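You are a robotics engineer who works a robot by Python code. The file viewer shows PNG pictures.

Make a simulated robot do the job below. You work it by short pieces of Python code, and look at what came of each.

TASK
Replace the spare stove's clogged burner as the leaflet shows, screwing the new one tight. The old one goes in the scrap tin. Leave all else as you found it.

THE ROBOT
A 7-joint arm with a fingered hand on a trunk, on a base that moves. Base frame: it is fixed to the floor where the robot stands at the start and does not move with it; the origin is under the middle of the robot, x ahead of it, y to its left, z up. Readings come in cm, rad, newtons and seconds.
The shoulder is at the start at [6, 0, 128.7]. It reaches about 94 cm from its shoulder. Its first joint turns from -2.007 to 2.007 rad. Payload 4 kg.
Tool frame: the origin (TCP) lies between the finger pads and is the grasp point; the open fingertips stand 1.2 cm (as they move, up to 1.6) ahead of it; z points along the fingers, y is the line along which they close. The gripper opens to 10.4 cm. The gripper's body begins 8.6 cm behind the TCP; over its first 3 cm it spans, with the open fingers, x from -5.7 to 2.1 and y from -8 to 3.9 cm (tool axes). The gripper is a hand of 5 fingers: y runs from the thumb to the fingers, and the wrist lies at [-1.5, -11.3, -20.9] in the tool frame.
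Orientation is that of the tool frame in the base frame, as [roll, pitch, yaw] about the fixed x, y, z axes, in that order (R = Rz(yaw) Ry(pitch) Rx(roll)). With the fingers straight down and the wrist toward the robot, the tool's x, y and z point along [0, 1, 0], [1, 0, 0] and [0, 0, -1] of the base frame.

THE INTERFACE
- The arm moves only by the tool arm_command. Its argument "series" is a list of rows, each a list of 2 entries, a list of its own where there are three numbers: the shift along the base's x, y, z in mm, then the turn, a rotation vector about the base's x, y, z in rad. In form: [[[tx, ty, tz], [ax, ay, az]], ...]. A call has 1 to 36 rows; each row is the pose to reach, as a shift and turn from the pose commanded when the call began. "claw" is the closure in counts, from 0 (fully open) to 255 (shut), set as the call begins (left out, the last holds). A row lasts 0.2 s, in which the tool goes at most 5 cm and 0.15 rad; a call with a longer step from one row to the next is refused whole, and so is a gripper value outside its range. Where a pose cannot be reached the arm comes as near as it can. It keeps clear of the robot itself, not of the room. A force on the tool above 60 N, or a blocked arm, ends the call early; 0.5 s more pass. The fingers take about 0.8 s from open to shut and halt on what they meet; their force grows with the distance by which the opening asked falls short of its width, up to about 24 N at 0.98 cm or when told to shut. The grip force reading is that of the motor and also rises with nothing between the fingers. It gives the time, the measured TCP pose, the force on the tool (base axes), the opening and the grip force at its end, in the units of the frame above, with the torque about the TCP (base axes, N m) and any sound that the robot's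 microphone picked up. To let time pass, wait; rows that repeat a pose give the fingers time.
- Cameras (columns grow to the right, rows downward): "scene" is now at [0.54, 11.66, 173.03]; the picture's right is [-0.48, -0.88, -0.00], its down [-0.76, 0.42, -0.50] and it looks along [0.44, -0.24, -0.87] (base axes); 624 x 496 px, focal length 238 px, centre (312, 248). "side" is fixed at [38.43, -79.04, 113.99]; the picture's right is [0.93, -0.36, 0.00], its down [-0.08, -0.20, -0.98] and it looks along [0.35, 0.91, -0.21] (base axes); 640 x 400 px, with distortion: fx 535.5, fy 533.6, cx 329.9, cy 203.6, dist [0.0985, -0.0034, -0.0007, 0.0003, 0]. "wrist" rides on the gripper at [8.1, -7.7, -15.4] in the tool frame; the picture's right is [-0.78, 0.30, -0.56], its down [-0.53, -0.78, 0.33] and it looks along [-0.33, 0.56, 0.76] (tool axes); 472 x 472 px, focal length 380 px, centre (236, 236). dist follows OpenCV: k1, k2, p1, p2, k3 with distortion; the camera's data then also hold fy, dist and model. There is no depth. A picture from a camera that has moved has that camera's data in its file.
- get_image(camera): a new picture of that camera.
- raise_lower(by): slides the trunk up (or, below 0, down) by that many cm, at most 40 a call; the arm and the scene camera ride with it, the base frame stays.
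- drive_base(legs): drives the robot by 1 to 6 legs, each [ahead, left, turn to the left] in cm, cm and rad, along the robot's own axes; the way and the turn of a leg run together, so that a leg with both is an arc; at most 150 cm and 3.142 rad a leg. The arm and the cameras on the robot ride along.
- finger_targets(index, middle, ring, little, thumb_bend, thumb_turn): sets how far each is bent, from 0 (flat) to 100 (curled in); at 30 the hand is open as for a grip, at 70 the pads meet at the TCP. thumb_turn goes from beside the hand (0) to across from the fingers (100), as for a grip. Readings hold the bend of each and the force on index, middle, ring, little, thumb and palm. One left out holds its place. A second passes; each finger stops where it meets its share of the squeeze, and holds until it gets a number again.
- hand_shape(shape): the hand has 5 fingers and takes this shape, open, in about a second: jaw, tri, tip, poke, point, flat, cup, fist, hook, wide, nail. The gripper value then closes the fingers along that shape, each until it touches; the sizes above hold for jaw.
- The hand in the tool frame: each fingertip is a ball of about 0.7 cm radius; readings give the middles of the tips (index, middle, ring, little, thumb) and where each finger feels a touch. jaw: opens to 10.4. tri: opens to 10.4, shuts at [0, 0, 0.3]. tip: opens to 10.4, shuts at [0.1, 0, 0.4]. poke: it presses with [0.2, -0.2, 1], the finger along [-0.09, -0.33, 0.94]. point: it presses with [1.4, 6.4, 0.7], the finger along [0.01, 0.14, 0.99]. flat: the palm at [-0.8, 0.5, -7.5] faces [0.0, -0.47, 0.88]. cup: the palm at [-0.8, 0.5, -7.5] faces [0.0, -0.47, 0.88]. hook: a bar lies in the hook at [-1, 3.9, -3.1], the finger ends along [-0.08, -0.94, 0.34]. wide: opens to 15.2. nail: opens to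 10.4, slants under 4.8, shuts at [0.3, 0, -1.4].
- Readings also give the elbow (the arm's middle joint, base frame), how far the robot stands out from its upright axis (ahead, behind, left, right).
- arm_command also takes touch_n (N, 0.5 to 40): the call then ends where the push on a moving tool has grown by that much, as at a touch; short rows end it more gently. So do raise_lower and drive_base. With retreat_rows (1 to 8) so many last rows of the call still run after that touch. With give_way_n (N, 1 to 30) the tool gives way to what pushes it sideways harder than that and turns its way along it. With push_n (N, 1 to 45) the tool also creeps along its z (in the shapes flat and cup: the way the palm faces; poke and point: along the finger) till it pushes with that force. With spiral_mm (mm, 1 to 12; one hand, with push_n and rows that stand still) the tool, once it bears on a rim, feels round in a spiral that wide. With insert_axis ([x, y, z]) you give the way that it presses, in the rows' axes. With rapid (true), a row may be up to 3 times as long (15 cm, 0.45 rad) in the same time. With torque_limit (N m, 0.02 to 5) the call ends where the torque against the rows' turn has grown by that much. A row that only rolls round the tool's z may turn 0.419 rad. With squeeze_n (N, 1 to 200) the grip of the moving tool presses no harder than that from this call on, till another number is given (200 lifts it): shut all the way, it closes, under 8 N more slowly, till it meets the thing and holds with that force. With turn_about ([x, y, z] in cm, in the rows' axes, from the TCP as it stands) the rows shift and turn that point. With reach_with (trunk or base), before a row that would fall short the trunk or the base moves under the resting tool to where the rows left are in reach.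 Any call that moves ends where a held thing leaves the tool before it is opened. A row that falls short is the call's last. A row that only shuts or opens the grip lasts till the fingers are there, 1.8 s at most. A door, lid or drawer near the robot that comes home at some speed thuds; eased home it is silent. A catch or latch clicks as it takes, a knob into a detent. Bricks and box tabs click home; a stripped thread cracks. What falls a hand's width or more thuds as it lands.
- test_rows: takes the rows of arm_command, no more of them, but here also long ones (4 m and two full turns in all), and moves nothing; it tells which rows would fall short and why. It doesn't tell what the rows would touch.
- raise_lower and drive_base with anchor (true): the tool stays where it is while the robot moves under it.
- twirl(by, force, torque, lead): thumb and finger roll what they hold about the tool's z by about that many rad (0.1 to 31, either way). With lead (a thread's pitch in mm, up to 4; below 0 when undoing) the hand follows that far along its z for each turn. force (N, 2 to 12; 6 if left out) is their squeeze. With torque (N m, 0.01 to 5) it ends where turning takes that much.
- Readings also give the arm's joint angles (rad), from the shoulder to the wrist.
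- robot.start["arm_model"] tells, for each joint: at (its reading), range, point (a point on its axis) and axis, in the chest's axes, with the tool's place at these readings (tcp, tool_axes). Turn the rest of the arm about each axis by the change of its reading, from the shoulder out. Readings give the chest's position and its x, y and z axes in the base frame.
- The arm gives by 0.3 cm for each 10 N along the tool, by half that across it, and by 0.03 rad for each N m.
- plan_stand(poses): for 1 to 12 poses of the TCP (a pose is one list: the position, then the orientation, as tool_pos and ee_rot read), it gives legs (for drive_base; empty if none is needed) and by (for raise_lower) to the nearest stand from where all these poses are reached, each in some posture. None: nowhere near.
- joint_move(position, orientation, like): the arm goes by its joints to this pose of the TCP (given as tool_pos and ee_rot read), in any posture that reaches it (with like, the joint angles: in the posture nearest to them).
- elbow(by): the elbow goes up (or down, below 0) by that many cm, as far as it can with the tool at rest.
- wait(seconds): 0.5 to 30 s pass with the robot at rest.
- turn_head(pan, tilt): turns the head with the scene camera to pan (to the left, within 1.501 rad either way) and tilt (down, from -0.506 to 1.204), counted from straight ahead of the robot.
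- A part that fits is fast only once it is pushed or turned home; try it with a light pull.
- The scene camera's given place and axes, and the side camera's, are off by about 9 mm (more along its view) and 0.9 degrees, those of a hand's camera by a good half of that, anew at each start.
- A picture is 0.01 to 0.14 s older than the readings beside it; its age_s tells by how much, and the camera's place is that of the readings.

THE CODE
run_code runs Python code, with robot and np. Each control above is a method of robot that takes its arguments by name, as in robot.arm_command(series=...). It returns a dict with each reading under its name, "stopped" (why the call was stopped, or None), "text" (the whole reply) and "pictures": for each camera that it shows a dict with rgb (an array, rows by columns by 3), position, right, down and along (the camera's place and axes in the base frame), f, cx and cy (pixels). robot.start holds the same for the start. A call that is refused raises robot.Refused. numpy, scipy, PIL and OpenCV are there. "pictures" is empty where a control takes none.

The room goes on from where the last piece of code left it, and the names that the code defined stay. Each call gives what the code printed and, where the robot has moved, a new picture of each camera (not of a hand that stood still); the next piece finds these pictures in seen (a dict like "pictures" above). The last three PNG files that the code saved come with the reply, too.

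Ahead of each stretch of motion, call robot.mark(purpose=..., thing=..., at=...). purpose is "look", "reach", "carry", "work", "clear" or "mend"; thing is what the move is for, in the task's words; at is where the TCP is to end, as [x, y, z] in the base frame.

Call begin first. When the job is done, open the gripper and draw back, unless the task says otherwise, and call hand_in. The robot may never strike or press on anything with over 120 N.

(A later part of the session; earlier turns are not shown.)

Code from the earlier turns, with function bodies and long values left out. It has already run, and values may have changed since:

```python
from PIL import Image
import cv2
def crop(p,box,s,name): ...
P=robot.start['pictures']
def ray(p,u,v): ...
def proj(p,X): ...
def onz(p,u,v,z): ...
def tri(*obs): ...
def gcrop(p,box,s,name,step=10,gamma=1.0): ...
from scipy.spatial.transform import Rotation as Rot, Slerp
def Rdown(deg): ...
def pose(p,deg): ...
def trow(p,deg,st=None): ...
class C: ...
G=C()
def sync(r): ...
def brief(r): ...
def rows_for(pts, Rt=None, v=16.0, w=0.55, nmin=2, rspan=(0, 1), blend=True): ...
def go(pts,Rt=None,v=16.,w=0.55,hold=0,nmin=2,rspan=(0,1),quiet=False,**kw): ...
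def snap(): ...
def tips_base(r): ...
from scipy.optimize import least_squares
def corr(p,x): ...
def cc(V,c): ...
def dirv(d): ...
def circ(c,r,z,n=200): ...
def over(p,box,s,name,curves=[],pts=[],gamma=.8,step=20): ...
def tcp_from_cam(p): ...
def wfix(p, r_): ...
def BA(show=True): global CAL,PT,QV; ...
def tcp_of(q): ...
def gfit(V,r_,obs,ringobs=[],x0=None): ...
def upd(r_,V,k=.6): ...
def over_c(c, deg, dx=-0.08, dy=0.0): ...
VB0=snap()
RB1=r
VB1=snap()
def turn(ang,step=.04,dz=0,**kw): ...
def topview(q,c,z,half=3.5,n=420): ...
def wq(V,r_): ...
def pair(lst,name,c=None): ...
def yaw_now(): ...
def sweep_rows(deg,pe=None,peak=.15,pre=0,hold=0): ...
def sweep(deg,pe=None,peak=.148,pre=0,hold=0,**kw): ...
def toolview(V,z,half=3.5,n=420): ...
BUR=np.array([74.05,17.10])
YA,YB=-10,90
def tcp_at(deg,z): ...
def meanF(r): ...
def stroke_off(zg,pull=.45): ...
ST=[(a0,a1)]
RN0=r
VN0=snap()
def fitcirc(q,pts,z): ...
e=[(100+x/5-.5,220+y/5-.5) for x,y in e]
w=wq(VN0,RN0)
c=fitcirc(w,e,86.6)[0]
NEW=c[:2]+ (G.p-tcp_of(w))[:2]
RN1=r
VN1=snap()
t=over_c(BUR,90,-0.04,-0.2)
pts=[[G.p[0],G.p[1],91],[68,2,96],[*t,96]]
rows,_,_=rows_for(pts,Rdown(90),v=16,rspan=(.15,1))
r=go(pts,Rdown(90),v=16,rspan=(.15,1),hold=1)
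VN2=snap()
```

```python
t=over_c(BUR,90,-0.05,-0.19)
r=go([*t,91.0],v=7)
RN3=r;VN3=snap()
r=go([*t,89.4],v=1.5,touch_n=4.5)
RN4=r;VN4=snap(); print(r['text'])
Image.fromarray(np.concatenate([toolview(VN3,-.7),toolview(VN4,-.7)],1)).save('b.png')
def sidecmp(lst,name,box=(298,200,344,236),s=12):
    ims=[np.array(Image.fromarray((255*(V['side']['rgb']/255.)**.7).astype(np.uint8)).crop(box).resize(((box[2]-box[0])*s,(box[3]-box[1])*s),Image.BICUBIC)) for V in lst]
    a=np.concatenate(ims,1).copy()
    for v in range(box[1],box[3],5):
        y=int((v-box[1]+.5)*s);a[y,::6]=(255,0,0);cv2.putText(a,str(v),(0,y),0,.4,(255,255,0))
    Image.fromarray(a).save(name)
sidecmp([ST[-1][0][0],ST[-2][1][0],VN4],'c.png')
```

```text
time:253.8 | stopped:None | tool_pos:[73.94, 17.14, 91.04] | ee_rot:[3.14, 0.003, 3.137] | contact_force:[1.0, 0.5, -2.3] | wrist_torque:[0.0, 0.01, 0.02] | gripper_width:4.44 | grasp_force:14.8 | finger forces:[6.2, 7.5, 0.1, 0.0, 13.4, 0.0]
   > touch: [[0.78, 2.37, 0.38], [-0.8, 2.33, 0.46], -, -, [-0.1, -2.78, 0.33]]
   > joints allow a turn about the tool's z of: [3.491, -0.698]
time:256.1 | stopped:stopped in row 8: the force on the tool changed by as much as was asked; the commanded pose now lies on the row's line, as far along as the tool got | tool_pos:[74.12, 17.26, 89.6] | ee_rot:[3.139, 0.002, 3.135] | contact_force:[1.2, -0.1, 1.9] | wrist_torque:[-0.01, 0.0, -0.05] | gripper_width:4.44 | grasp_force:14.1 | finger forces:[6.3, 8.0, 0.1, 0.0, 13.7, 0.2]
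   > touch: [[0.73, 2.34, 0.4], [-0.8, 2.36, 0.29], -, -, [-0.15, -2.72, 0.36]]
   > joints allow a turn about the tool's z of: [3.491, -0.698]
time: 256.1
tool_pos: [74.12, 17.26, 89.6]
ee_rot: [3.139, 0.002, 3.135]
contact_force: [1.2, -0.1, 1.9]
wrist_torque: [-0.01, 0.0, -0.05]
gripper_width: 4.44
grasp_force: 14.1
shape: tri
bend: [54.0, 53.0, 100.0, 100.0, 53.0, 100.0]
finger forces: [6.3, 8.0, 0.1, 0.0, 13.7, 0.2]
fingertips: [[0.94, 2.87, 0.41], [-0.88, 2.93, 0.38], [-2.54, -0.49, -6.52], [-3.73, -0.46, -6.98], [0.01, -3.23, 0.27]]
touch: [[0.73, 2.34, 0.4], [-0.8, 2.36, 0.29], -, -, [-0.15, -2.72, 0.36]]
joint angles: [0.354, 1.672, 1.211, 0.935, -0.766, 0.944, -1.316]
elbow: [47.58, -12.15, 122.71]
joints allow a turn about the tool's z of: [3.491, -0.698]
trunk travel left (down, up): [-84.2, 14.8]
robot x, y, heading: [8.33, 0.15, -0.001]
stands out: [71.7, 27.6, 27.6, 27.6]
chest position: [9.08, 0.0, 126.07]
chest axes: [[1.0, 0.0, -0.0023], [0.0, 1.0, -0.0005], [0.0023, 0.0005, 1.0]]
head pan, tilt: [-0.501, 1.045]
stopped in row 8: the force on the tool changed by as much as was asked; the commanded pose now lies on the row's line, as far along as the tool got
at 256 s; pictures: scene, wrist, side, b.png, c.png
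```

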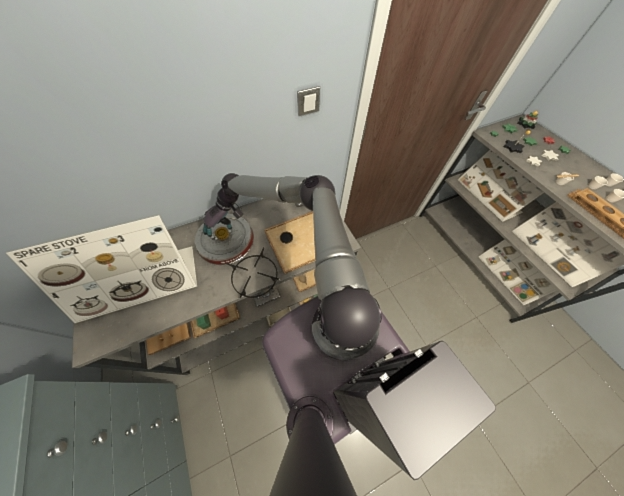

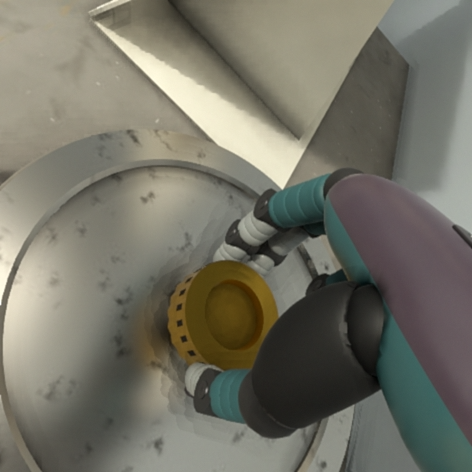

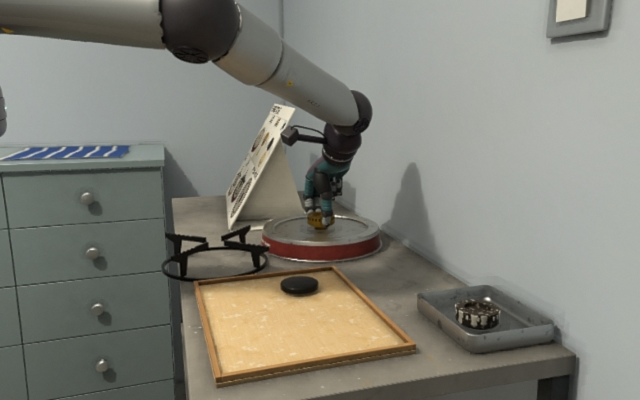

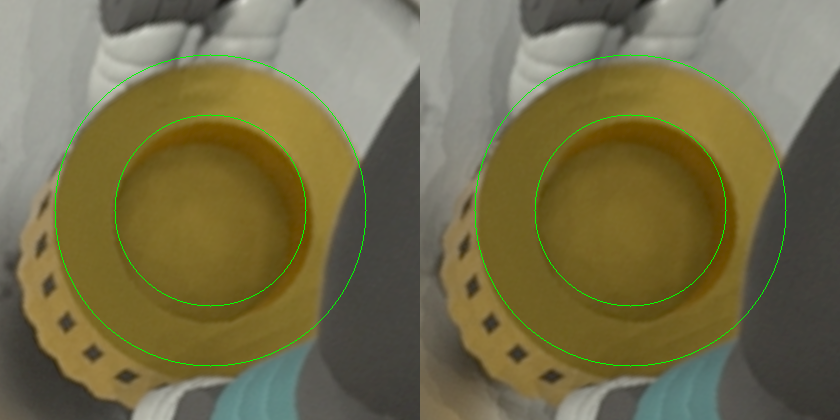

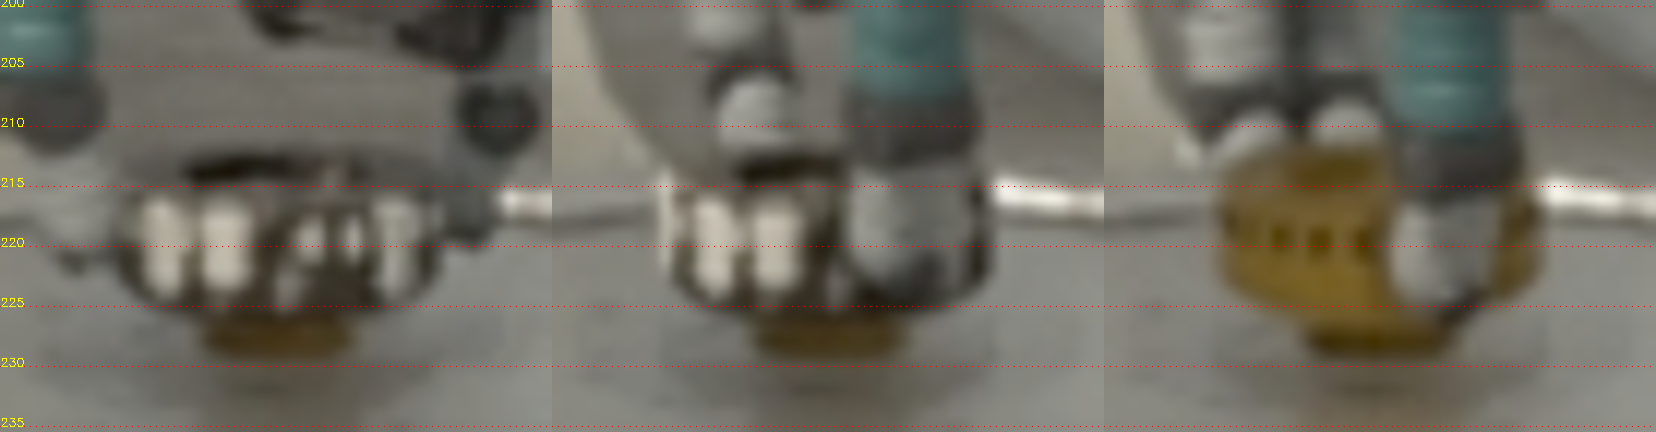

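```python
G.p=np.r_[t,89.55];G.R=Rdown(90)
def tcp_at(deg,z): return np.r_[over_c(BUR,deg,-0.04,-0.18),z]
robot.mark(purpose='work',thing='new burner',at=tcp_at(YA,89.5).tolist())
r=sweep(YA,tcp_at(YA,89.47),peak=.11,hold=3,torque_limit=.2)
RN5=r;VN5=snap()
Image.fromarray(np.concatenate([toolview(VN4,-.7),toolview(VN5,-.7)],1)).save('b.png')
sidecmp([ST[-1][0][0],VN4,VN5],'c.png')
```

```text
time:260.7 | stopped:None | tool_pos:[74.2, 17.28, 89.62] | ee_rot:[3.141, -0.003, 1.39] | contact_force:[0.3, 3.6, 1.0] | wrist_torque:[0.02, -0.06, 0.02] | gripper_width:4.34 | grasp_force:13.8 | finger forces:[6.8, 7.0, 0.1, 0.0, 14.4, 0.1]
   > mean force: [-0.17, 3.91, 0.56]
   > touch: [[0.67, 2.39, 0.39], [-0.74, 2.32, 0.39], -, -, [-0.02, -2.76, 0.35]]
   > joints allow a turn about the tool's z of: [1.745, -2.443]
at 261 s; pictures: scene, wrist, side, b.png, c.png
```

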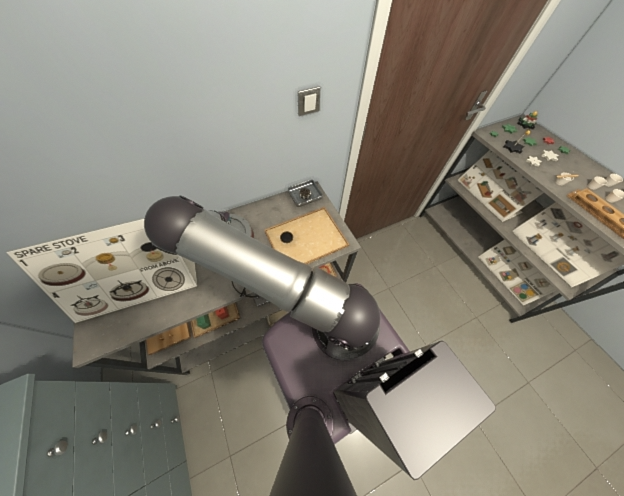

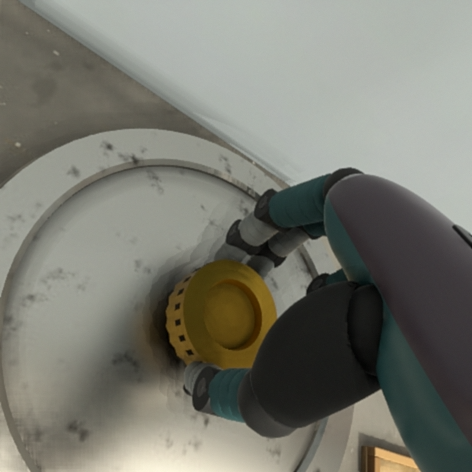

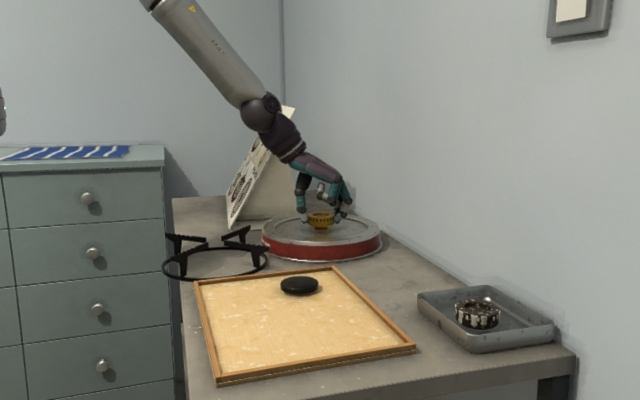

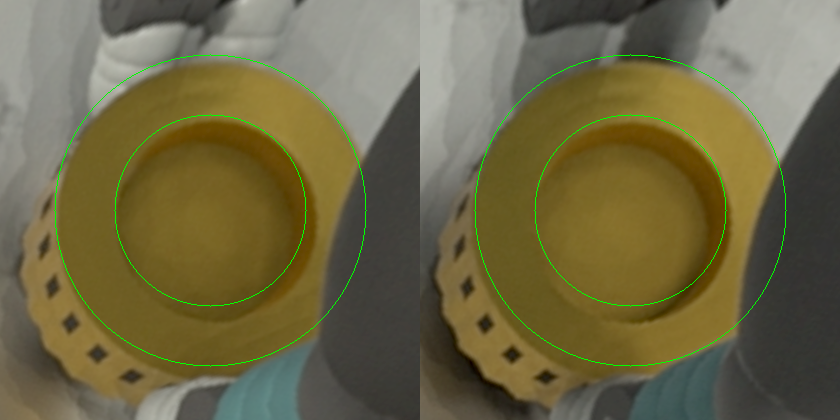

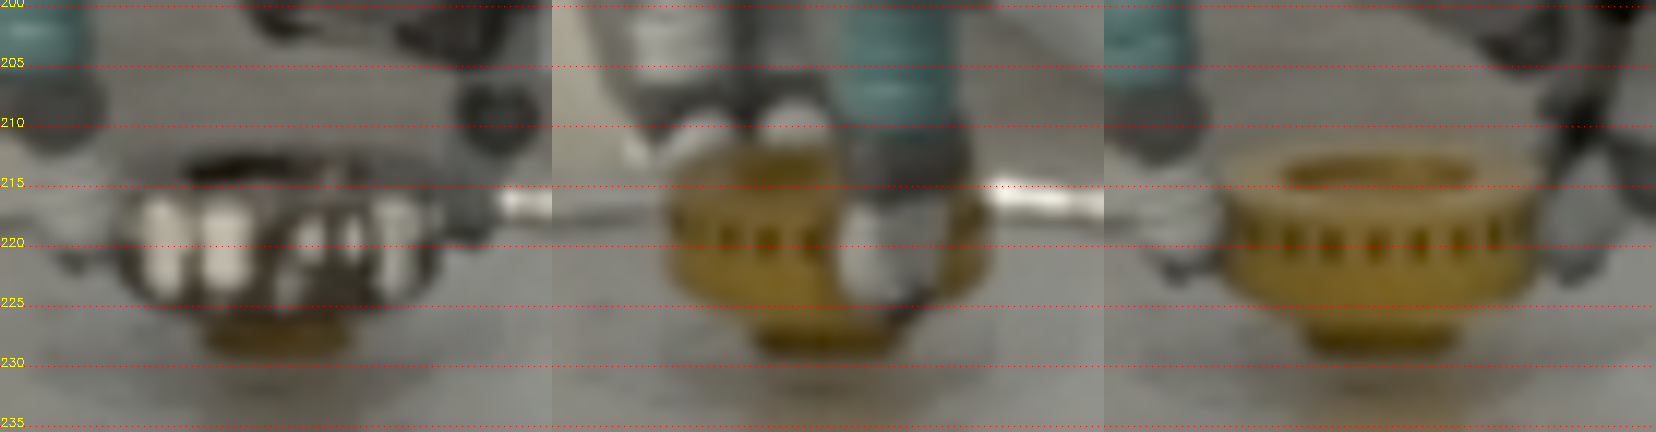

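```python
r=go(G.p+[0,.08,.42],nmin=2,hold=3)
RN6=r;VN6=snap()
sidecmp([VN5,VN6],'c.png')
```

```text
time:261.8 | stopped:None | tool_pos:[74.19, 17.15, 89.79] | ee_rot:[-3.139, -0.003, 1.389] | contact_force:[1.8, 2.7, -5.2] | wrist_torque:[-0.02, -0.01, -0.02] | gripper_width:4.32 | grasp_force:13.5 | finger forces:[7.1, 6.7, 0.0, 0.0, 13.2, 0.0]
   > mean force: [1.56, 3.1, -5.06]
   > touch: [[0.79, 2.38, 0.42], [-0.81, 2.39, 0.52], -, -, [-0.1, -2.69, 0.3]]
   > joints allow a turn about the tool's z of: [1.745, -2.443]
at 262 s; pictures: scene, wrist, side, c.png
```

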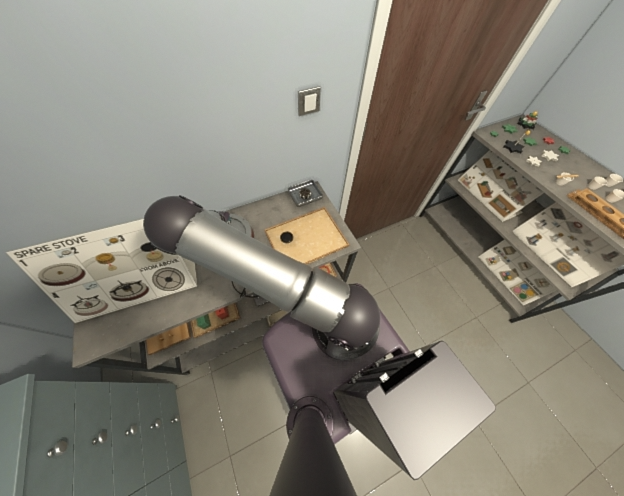

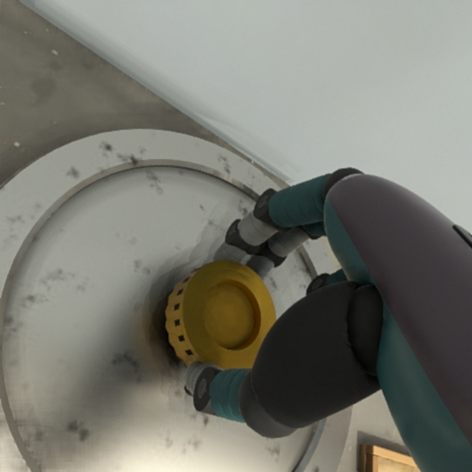

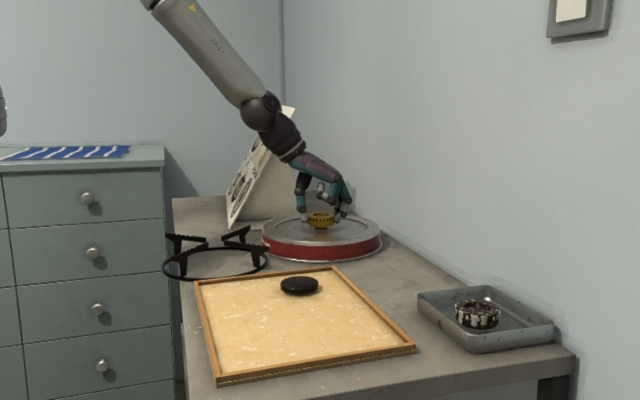

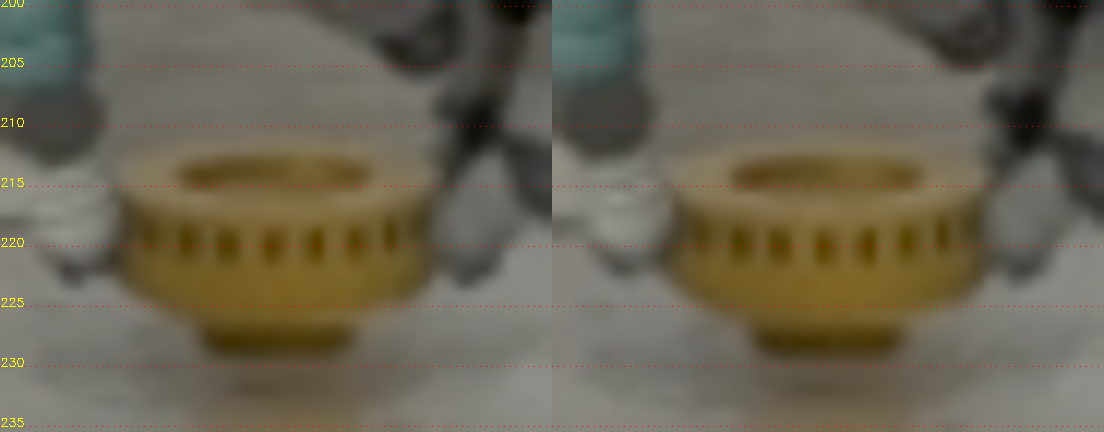

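```python
ON=[]
def stroke_on(zg,peak=.148,tl=.18,sq=14,end=None):
    end=YA if end is None else end
    sweep(YB,tcp_at(YB,zg),pre=1,claw=85)
    r=robot.arm_command(series=[[[0,0,0],[0,0,0]]],claw=255,squeeze_n=sq); V0=snap(); r0=r
    r=sweep(end,tcp_at(end,zg-.07)+[.03,.14,0],peak=peak,hold=0,torque_limit=tl); V1_=snap()
    ON.append(((V0,r0),(V1_,r)));return r
zg=89.68
for i in range(6):
    r=stroke_on(zg); zg-=.055
    if r['stopped']: break
sidecmp([VN5,ON[-1][1][0],VB0],'c.png')
```

```text
time:266.9 | stopped:None | tool_pos:[74.08, 17.17, 89.72] | ee_rot:[-3.14, 0.002, 3.141] | contact_force:[0.6, -0.5, -0.5] | wrist_torque:[0.02, 0.0, 0.01] | gripper_width:7.07 | grasp_force:0.1 | finger forces:[0.0, 0.0, 0.1, 0.0, 0.1, 0.1]
   > joints allow a turn about the tool's z of: [3.491, -0.698]
time:271.9 | stopped:None | tool_pos:[74.33, 17.12, 89.64] | ee_rot:[-3.137, 0.0, 1.397] | contact_force:[-1.1, -1.7, 0.4] | wrist_torque:[0.01, -0.03, 0.05] | gripper_width:4.38 | grasp_force:13.8 | finger forces:[6.6, 6.4, 0.0, 0.1, 13.8, 0.1]
   > touch: [[0.78, 2.27, 0.41], [-0.83, 2.33, 0.47], -, -, [0.06, -2.9, 0.32]]
   > joints allow a turn about the tool's z of: [1.745, -2.443]
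time:276.1 | stopped:None | tool_pos:[73.93, 17.27, 89.68] | ee_rot:[-3.137, 0.003, 3.14] | contact_force:[-0.3, 0.3, 0.1] | wrist_torque:[-0.03, 0.03, -0.02] | gripper_width:7.18 | grasp_force:0.0 | finger forces:[0.1, 0.1, 0.1, 0.0, 0.1, 0.0]
   > joints allow a turn about the tool's z of: [3.491, -0.698]
time:281.1 | stopped:None | tool_pos:[74.38, 17.16, 89.67] | ee_rot:[-3.137, -0.004, 1.395] | contact_force:[2.3, 1.2, 0.8] | wrist_torque:[0.02, -0.01, -0.03] | gripper_width:4.41 | grasp_force:13.5 | finger forces:[6.7, 8.0, 0.0, 0.0, 12.8, 0.1]
   > touch: [[0.68, 2.33, 0.45], [-0.85, 2.39, 0.34], -, -, [-0.04, -2.78, 0.35]]
   > joints allow a turn about the tool's z of: [1.745, -2.443]
time:285.4 | stopped:None | tool_pos:[73.94, 17.21, 89.55] | ee_rot:[-3.136, 0.002, 3.138] | contact_force:[-0.3, -0.5, -0.5] | wrist_torque:[-0.04, -0.05, -0.01] | gripper_width:7.1 | grasp_force:0.1 | finger forces:[0.0, 0.0, 0.1, 0.0, 0.1, 0.0]
   > joints allow a turn about the tool's z of: [3.491, -0.698]
time:290.5 | stopped:None | tool_pos:[74.27, 17.22, 89.7] | ee_rot:[-3.139, 0.007, 1.394] | contact_force:[0.7, 2.2, -0.7] | wrist_torque:[0.02, -0.06, 0.03] | gripper_width:4.28 | grasp_force:14.2 | finger forces:[6.3, 7.9, 0.1, 0.0, 13.7, 0.1]
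   > touch: [[0.81, 2.32, 0.39], [-0.68, 2.37, 0.38], -, -, [0.01, -2.82, 0.3]]
   > joints allow a turn about the tool's z of: [1.745, -2.443]
time:294.7 | stopped:None | tool_pos:[73.98, 17.21, 89.7] | ee_rot:[-3.138, 0.002, 3.139] | contact_force:[0.0, -0.2, -0.1] | wrist_torque:[0.01, 0.0, -0.01] | gripper_width:7.09 | grasp_force:0.1 | finger forces:[0.0, 0.1, 0.1, 0.0, 0.0, 0.0]
   > joints allow a turn about the tool's z of: [0.698, -0.698]
time:299.9 | stopped:None | tool_pos:[74.34, 17.12, 89.57] | ee_rot:[-3.141, -0.002, 1.395] | contact_force:[1.3, -2.5, 0.0] | wrist_torque:[0.01, 0.0, 0.02] | gripper_width:4.35 | grasp_force:14.3 | finger forces:[7.5, 7.8, 0.0, 0.0, 13.4, 0.0]
   > touch: [[0.81, 2.44, 0.46], [-0.79, 2.41, 0.42], -, -, [0.21, -2.77, 0.25]]
   > joints allow a turn about the tool's z of: [1.745, -0.698]
time:304.2 | stopped:None | tool_pos:[74.01, 17.42, 89.56] | ee_rot:[-3.137, 0.003, 3.137] | contact_force:[0.8, -0.6, -0.1] | wrist_torque:[0.0, 0.0, 0.02] | gripper_width:7.29 | grasp_force:0.0 | finger forces:[0.1, 0.0, 0.1, 0.0, 0.0, 0.1]
   > joints allow a turn about the tool's z of: [0.698, -0.698]
time:309.4 | stopped:None | tool_pos:[74.38, 17.33, 89.55] | ee_rot:[-3.136, 0.001, 1.397] | contact_force:[3.0, 0.6, 0.0] | wrist_torque:[-0.02, -0.05, 0.07] | gripper_width:4.37 | grasp_force:13.8 | finger forces:[6.4, 7.9, 0.0, 0.1, 12.3, 0.1]
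   > touch: [[0.7, 2.28, 0.4], [-0.86, 2.42, 0.45], -, -, [0.0, -2.82, 0.34]]
   > joints allow a turn about the tool's z of: [1.745, -0.698]
time:313.9 | stopped:None | tool_pos:[74.09, 17.29, 89.41] | ee_rot:[-3.137, 0.0, -3.14] | contact_force:[-0.8, 0.7, -0.3] | wrist_torque:[-0.01, 0.02, 0.01] | gripper_width:7.1 | grasp_force:0.2 | finger forces:[0.1, 0.0, 0.0, 0.1, 0.0, 0.0]
   > joints allow a turn about the tool's z of: [0.698, -0.698]
time:319.1 | stopped:None | tool_pos:[74.25, 17.32, 89.45] | ee_rot:[-3.14, 0.0, 1.397] | contact_force:[1.9, 0.6, 0.0] | wrist_torque:[-0.03, 0.01, 0.04] | gripper_width:4.27 | grasp_force:13.8 | finger forces:[7.2, 7.8, 0.0, 0.0, 12.1, 0.0]
   > touch: [[0.77, 2.3, 0.4], [-0.78, 2.41, 0.35], -, -, [-0.01, -2.69, 0.26]]
   > joints allow a turn about the tool's z of: [1.745, -0.698]
at 319 s; pictures: scene, wrist, side, c.png
```

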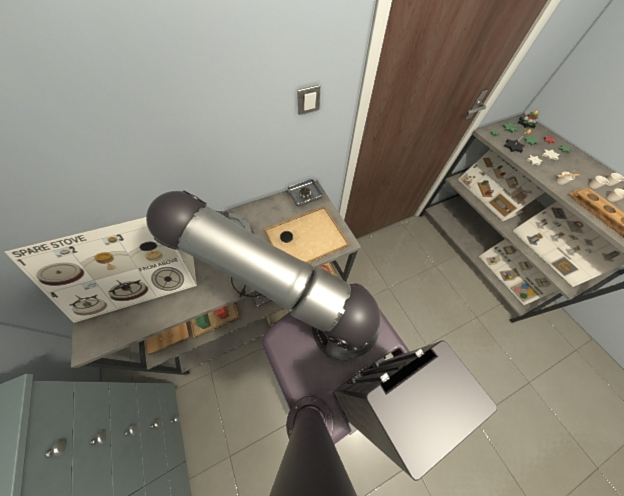

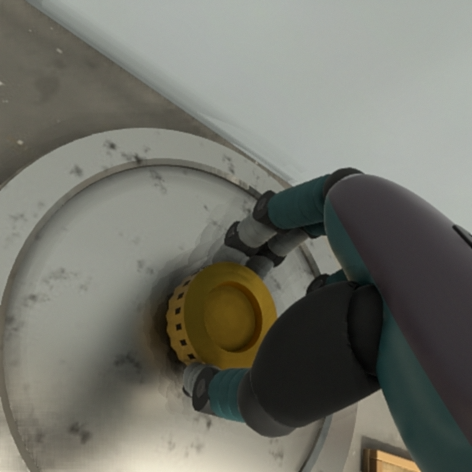

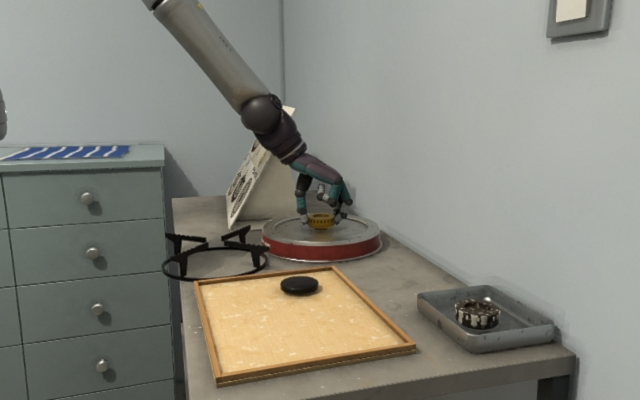

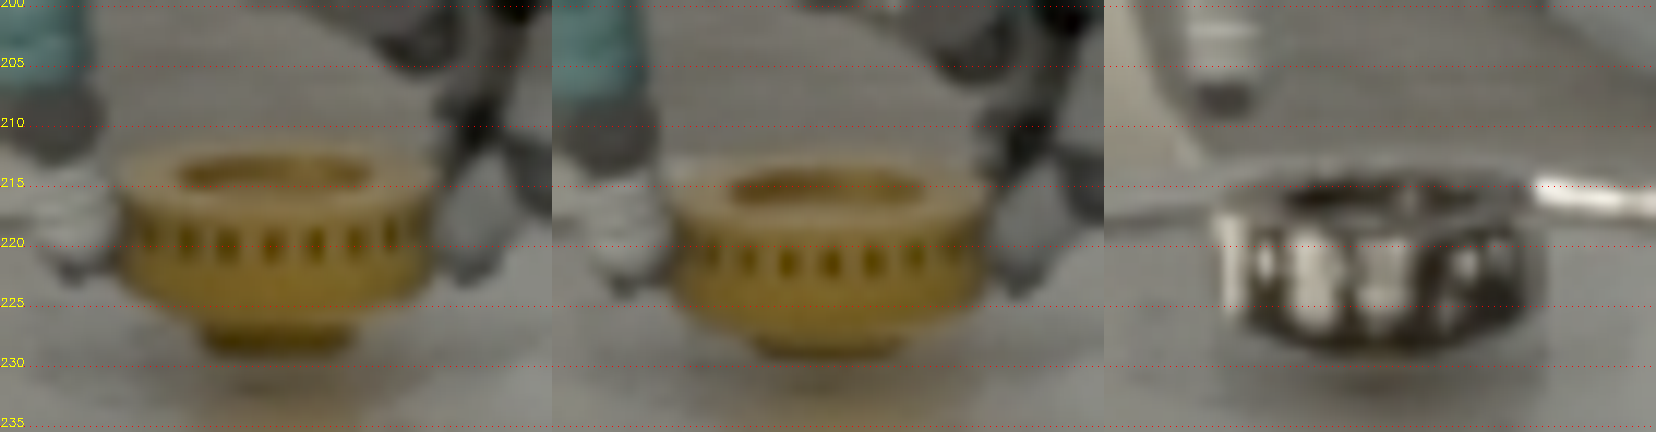

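```python
for i in range(5):
    r=stroke_on(max(zg,89.25),peak=.085,tl=.2,sq=20); zg-=.055
    if r['stopped']: break
sidecmp([VN5,ON[-1][1][0],VB0],'c.png')
```

```text
time:323.3 | stopped:None | tool_pos:[74.03, 17.27, 89.39] | ee_rot:[-3.14, 0.003, 3.14] | contact_force:[0.4, -0.4, 0.0] | wrist_torque:[-0.04, 0.0, -0.03] | gripper_width:7.16 | grasp_force:0.0 | finger forces:[0.1, 0.0, 0.1, 0.1, 0.1, 0.0]
   > joints allow a turn about the tool's z of: [0.698, -0.698]
time:330.6 | stopped:None | tool_pos:[74.19, 17.19, 89.34] | ee_rot:[-3.136, 0.001, 1.392] | contact_force:[-0.5, -2.9, 0.3] | wrist_torque:[-0.01, -0.01, 0.01] | gripper_width:4.19 | grasp_force:20.3 | finger forces:[10.1, 9.9, 0.0, 0.0, 18.9, 0.0]
   > touch: [[0.75, 2.35, 0.46], [-0.84, 2.37, 0.37], -, -, [0.17, -2.77, 0.34]]
   > joints allow a turn about the tool's z of: [1.745, -0.698]
time:335.1 | stopped:None | tool_pos:[74.05, 17.12, 89.32] | ee_rot:[-3.139, 0.005, -3.141] | contact_force:[0.5, 0.2, -0.1] | wrist_torque:[-0.01, 0.0, -0.01] | gripper_width:7.05 | grasp_force:0.1 | finger forces:[0.0, 0.0, 0.0, 0.0, 0.0, 0.0]
   > joints allow a turn about the tool's z of: [0.698, -0.698]
time:342.6 | stopped:None | tool_pos:[74.32, 17.16, 89.33] | ee_rot:[-3.141, 0.003, 1.396] | contact_force:[1.6, 1.7, 0.7] | wrist_torque:[-0.03, -0.07, 0.04] | gripper_width:4.21 | grasp_force:19.9 | finger forces:[9.7, 10.5, 0.0, 0.0, 18.8, 0.0]
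   > touch: [[0.69, 2.4, 0.4], [-0.9, 2.56, 0.38], -, -, [-0.05, -2.71, 0.18]]
   > joints allow a turn about the tool's z of: [1.745, -0.698]
time:347.1 | stopped:None | tool_pos:[74.1, 17.09, 89.29] | ee_rot:[-3.138, 0.0, 3.135] | contact_force:[0.6, -0.9, -0.5] | wrist_torque:[0.02, -0.02, 0.0] | gripper_width:6.91 | grasp_force:0.0 | finger forces:[0.0, 0.0, 0.0, 0.0, 0.0, 0.0]
   > joints allow a turn about the tool's z of: [0.698, -0.698]
time:354.5 | stopped:None | tool_pos:[74.25, 17.2, 89.42] | ee_rot:[-3.135, -0.001, 1.397] | contact_force:[0.5, 1.9, 0.5] | wrist_torque:[0.0, -0.02, 0.0] | gripper_width:4.17 | grasp_force:19.7 | finger forces:[9.2, 10.3, 0.0, 0.0, 18.6, 0.0]
   > touch: [[0.77, 2.4, 0.41], [-0.85, 2.39, 0.43], -, -, [-0.05, -2.72, 0.27]]
   > joints allow a turn about the tool's z of: [1.745, -0.698]
time:358.8 | stopped:None | tool_pos:[74.03, 17.24, 89.34] | ee_rot:[-3.14, 0.0, -3.137] | contact_force:[-0.3, 0.3, -0.2] | wrist_torque:[0.0, 0.01, -0.02] | gripper_width:7.01 | grasp_force:0.0 | finger forces:[0.1, 0.0, 0.0, 0.0, 0.1, 0.0]
   > joints allow a turn about the tool's z of: [0.698, -0.698]
time:365.6 | stopped:stopped in row 19: the torque grew by the amount asked; the commanded pose is now the measured one | tool_pos:[74.32, 17.24, 89.18] | ee_rot:[3.142, -0.002, 1.874] | contact_force:[0.7, -0.4, 0.4] | wrist_torque:[-0.01, -0.04, 0.22] | gripper_width:4.19 | grasp_force:19.8 | finger forces:[10.1, 9.9, 0.0, 0.1, 19.4, 0.0]
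   > touch: [[0.79, 2.46, 0.51], [-0.75, 2.4, 0.43], -, -, [0.07, -2.75, 0.35]]
   > joints allow a turn about the tool's z of: [2.269, -0.175]
at 366 s; pictures: scene, wrist, side, c.png
```

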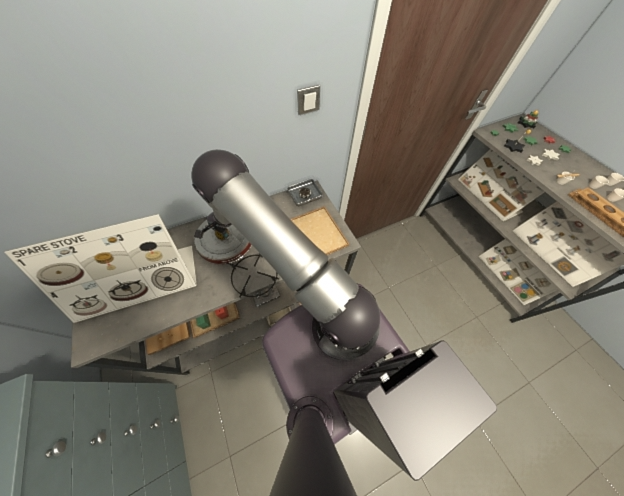

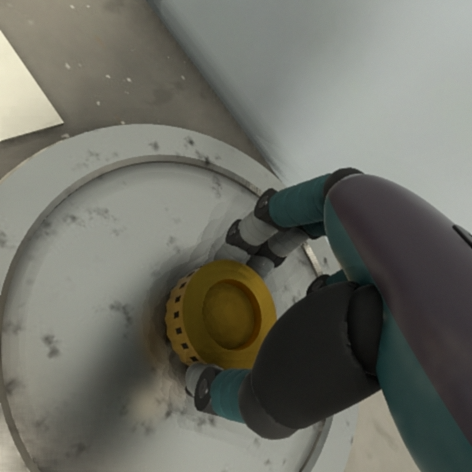

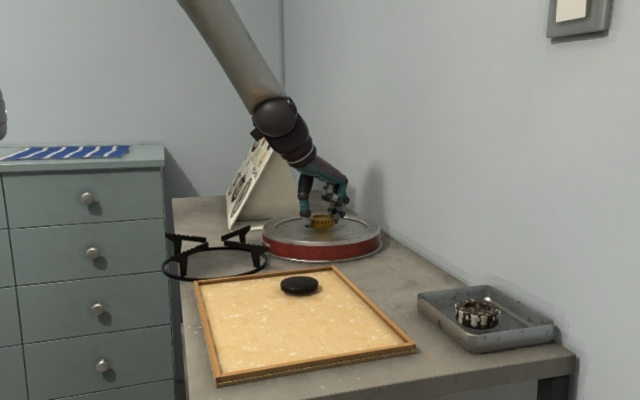

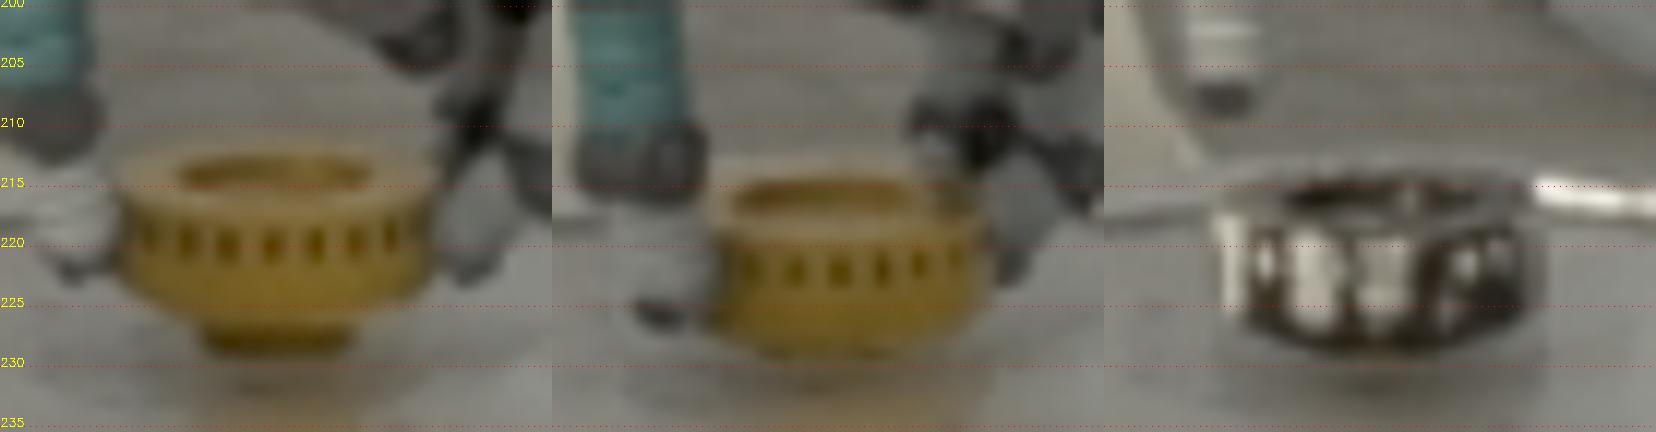

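```python
RS0=ON[-1][1][1];VS0=ON[-1][1][0]
r=turn(-.25,step=.018,torque_limit=.17)
RS1=r;VS1=snap()
pair([(VB1,RB1),(VS0,RS0),(VS1,RS1)],'a.png')
sidecmp([VS0,VS1,VB0],'c.png')
sidecmp([P,VS1],'b.png',box=(255,205,390,270),s=6)
```

```text
time:369.7 | stopped:stopped in row 14: the torque grew by the amount asked; the commanded pose is now the measured one | tool_pos:[74.37, 17.32, 89.23] | ee_rot:[3.14, -0.001, 1.665] | contact_force:[2.1, 2.7, -0.4] | wrist_torque:[0.02, -0.03, 0.1] | gripper_width:4.15 | grasp_force:19.5 | finger forces:[9.5, 10.0, 0.1, 0.0, 16.8, 0.1]
   > touch: [[0.75, 2.32, 0.35], [-0.83, 2.42, 0.4], -, -, [0.41, -2.73, 0.31]]
   > joints allow a turn about the tool's z of: [1.92, -0.349]
at 370 s; pictures: scene, wrist, side, a.png, c.png, b.png
```

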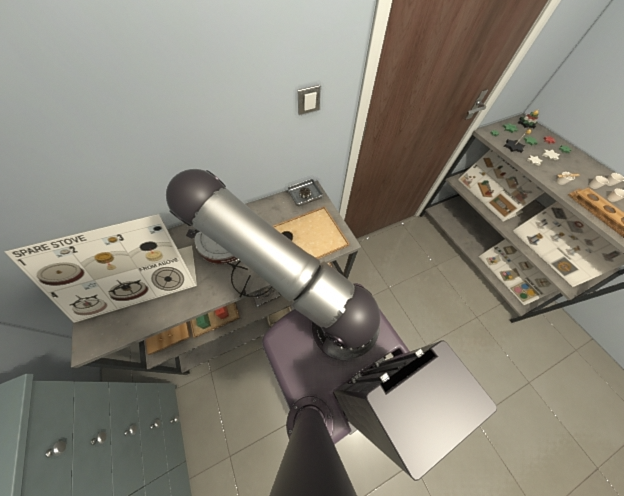

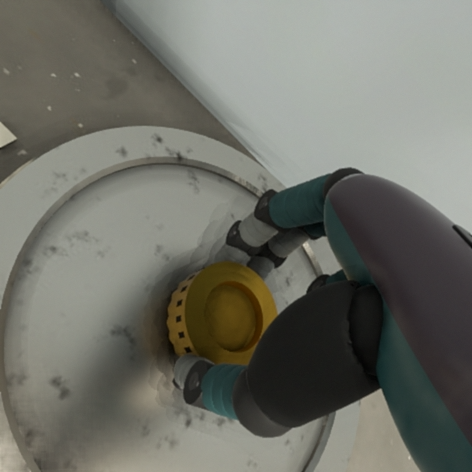

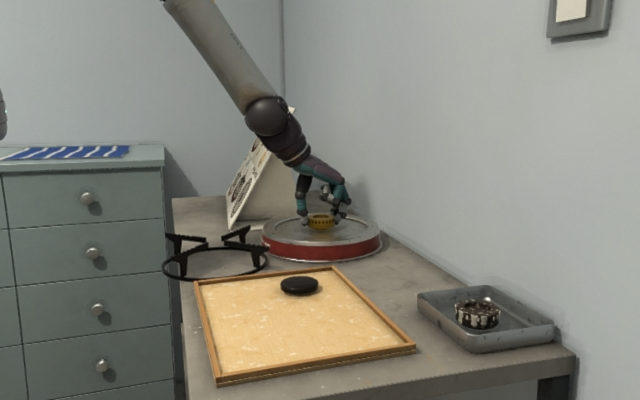

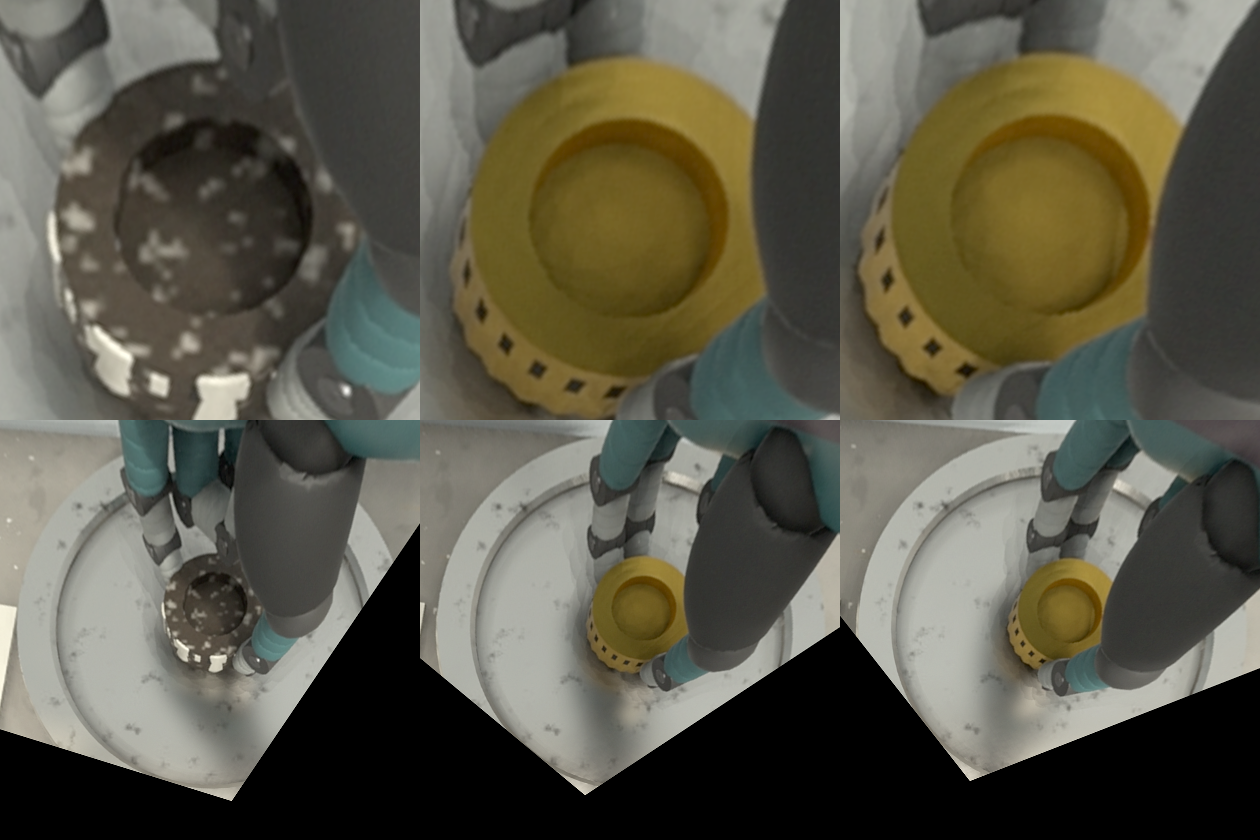

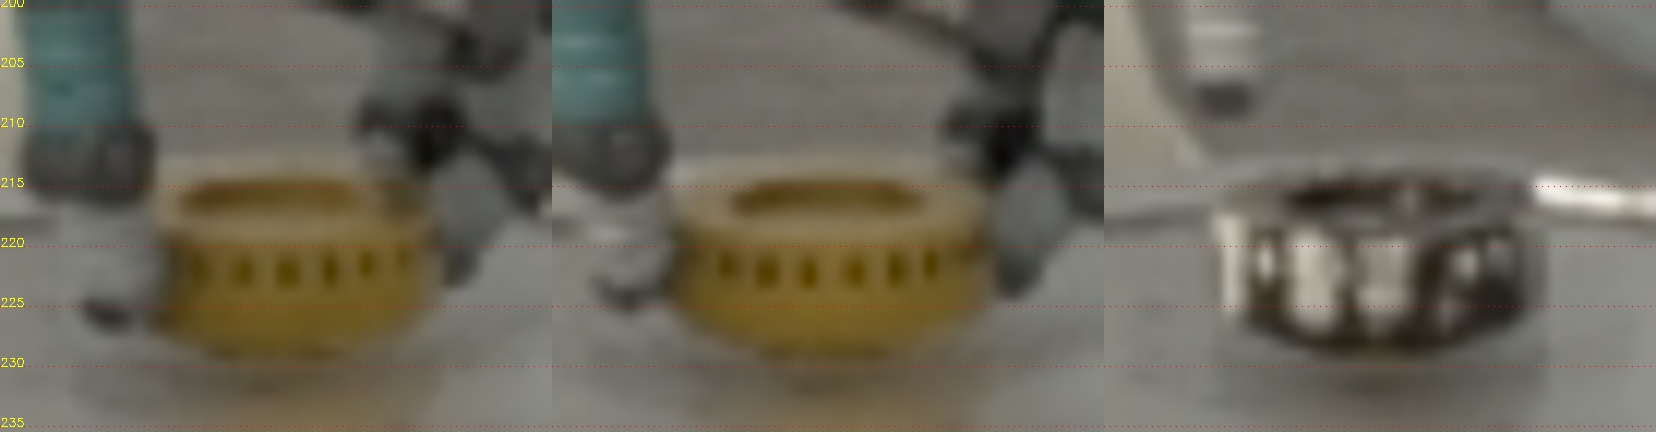

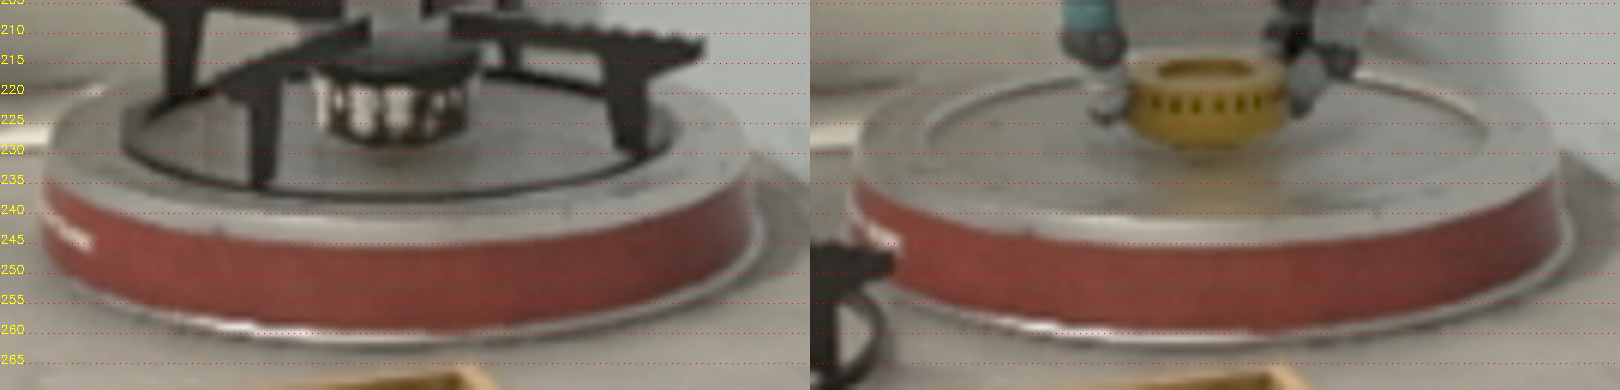

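```python
print(RS1['text'])
def unroll(V,r_,name=None):
    q=wq(V,r_)
    th=np.radians(np.arange(60,260,.25));zz=np.linspace(90.1,87.8,60)
    # refine centre from the picture itself: use tool-frame centre
    c=tcp_of(q)[:2]+Rot.from_euler('xyz',r_['ee_rot']).apply([-0.05,-0.18,0])[:2]
    T,Z=np.meshgrid(th,zz)
    uv=proj(q,np.stack([c[0]+2.65*np.cos(T.ravel()),c[1]+2.65*np.sin(T.ravel()),Z.ravel()],1)).astype(np.float32).reshape(60,-1,2)
    return cv2.remap(q['rgb'],uv[...,0],uv[...,1],cv2.INTER_CUBIC)
def ports_side(V):
    q=cc(V,'side');th=np.radians(np.arange(190,310,.25));o=[]
    uv=proj(q,np.stack([74.05+2.65*np.cos(th),17.1+2.65*np.sin(th),np.full(len(th),89.2)],1)).astype(np.float32)
    g=cv2.remap(q['rgb'].astype(np.float32),uv[None,:,0],uv[None,:,1],cv2.INTER_CUBIC)[0,:,0]
    from scipy.signal import find_peaks
    return np.degrees(th[find_peaks(-g,prominence=5)[0]]).round(1)
print(ports_side(VS0),ports_side(VS1))
a=np.concatenate([unroll(*ON[-1][0]),unroll(VS0,RS0),unroll(VS1,RS1)],0)
Image.fromarray(a).resize((1600,360)).save('a.png')
Image.fromarray(np.concatenate([toolview(ON[-1][0][0],-.7),toolview(VS0,-.7),toolview(VS1,-.7)],1)).save('b.png')
```

```text
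time: 369.7
tool_pos: [74.37, 17.32, 89.23]
ee_rot: [3.14, -0.001, 1.665]
contact_force: [2.1, 2.7, -0.4]
wrist_torque: [0.02, -0.03, 0.1]
gripper_width: 4.15
grasp_force: 19.5
shape: tri
bend: [55.0, 54.0, 100.0, 100.0, 55.0, 97.0]
finger forces: [9.5, 10.0, 0.1, 0.0, 16.8, 0.1]
fingertips: [[0.77, 2.76, 0.31], [-0.89, 2.81, 0.45], [-2.47, -0.47, -6.62], [-3.78, -0.6, -7.06], [0.55, -3.15, 0.3]]
touch: [[0.75, 2.32, 0.35], [-0.83, 2.42, 0.4], -, -, [0.41, -2.73, 0.31]]
joint angles: [-0.499, 1.173, -0.297, 1.449, -0.557, -0.096, 0.946]
elbow: [42.92, 15.43, 139.4]
joints allow a turn about the tool's z of: [1.92, -0.349]
trunk travel left (down, up): [-83.7, 15.3]
robot x, y, heading: [8.33, 0.16, -0.001]
stands out: [71.9, 27.6, 27.6, 27.6]
chest position: [9.12, 0.23, 125.72]
chest axes: [[1.0, 0.0003, -0.0022], [-0.0003, 1.0, -0.0014], [0.0022, 0.0014, 1.0]]
head pan, tilt: [-0.501, 1.045]
stopped in row 14: the torque grew by the amount asked; the commanded pose is now the measured one
[211.8 238.8 254.  269.2 283.8 301.8] [211.8 228.2 243.2 259.8 274.5 289.2]
at 370 s; pictures: a.png, b.png
```

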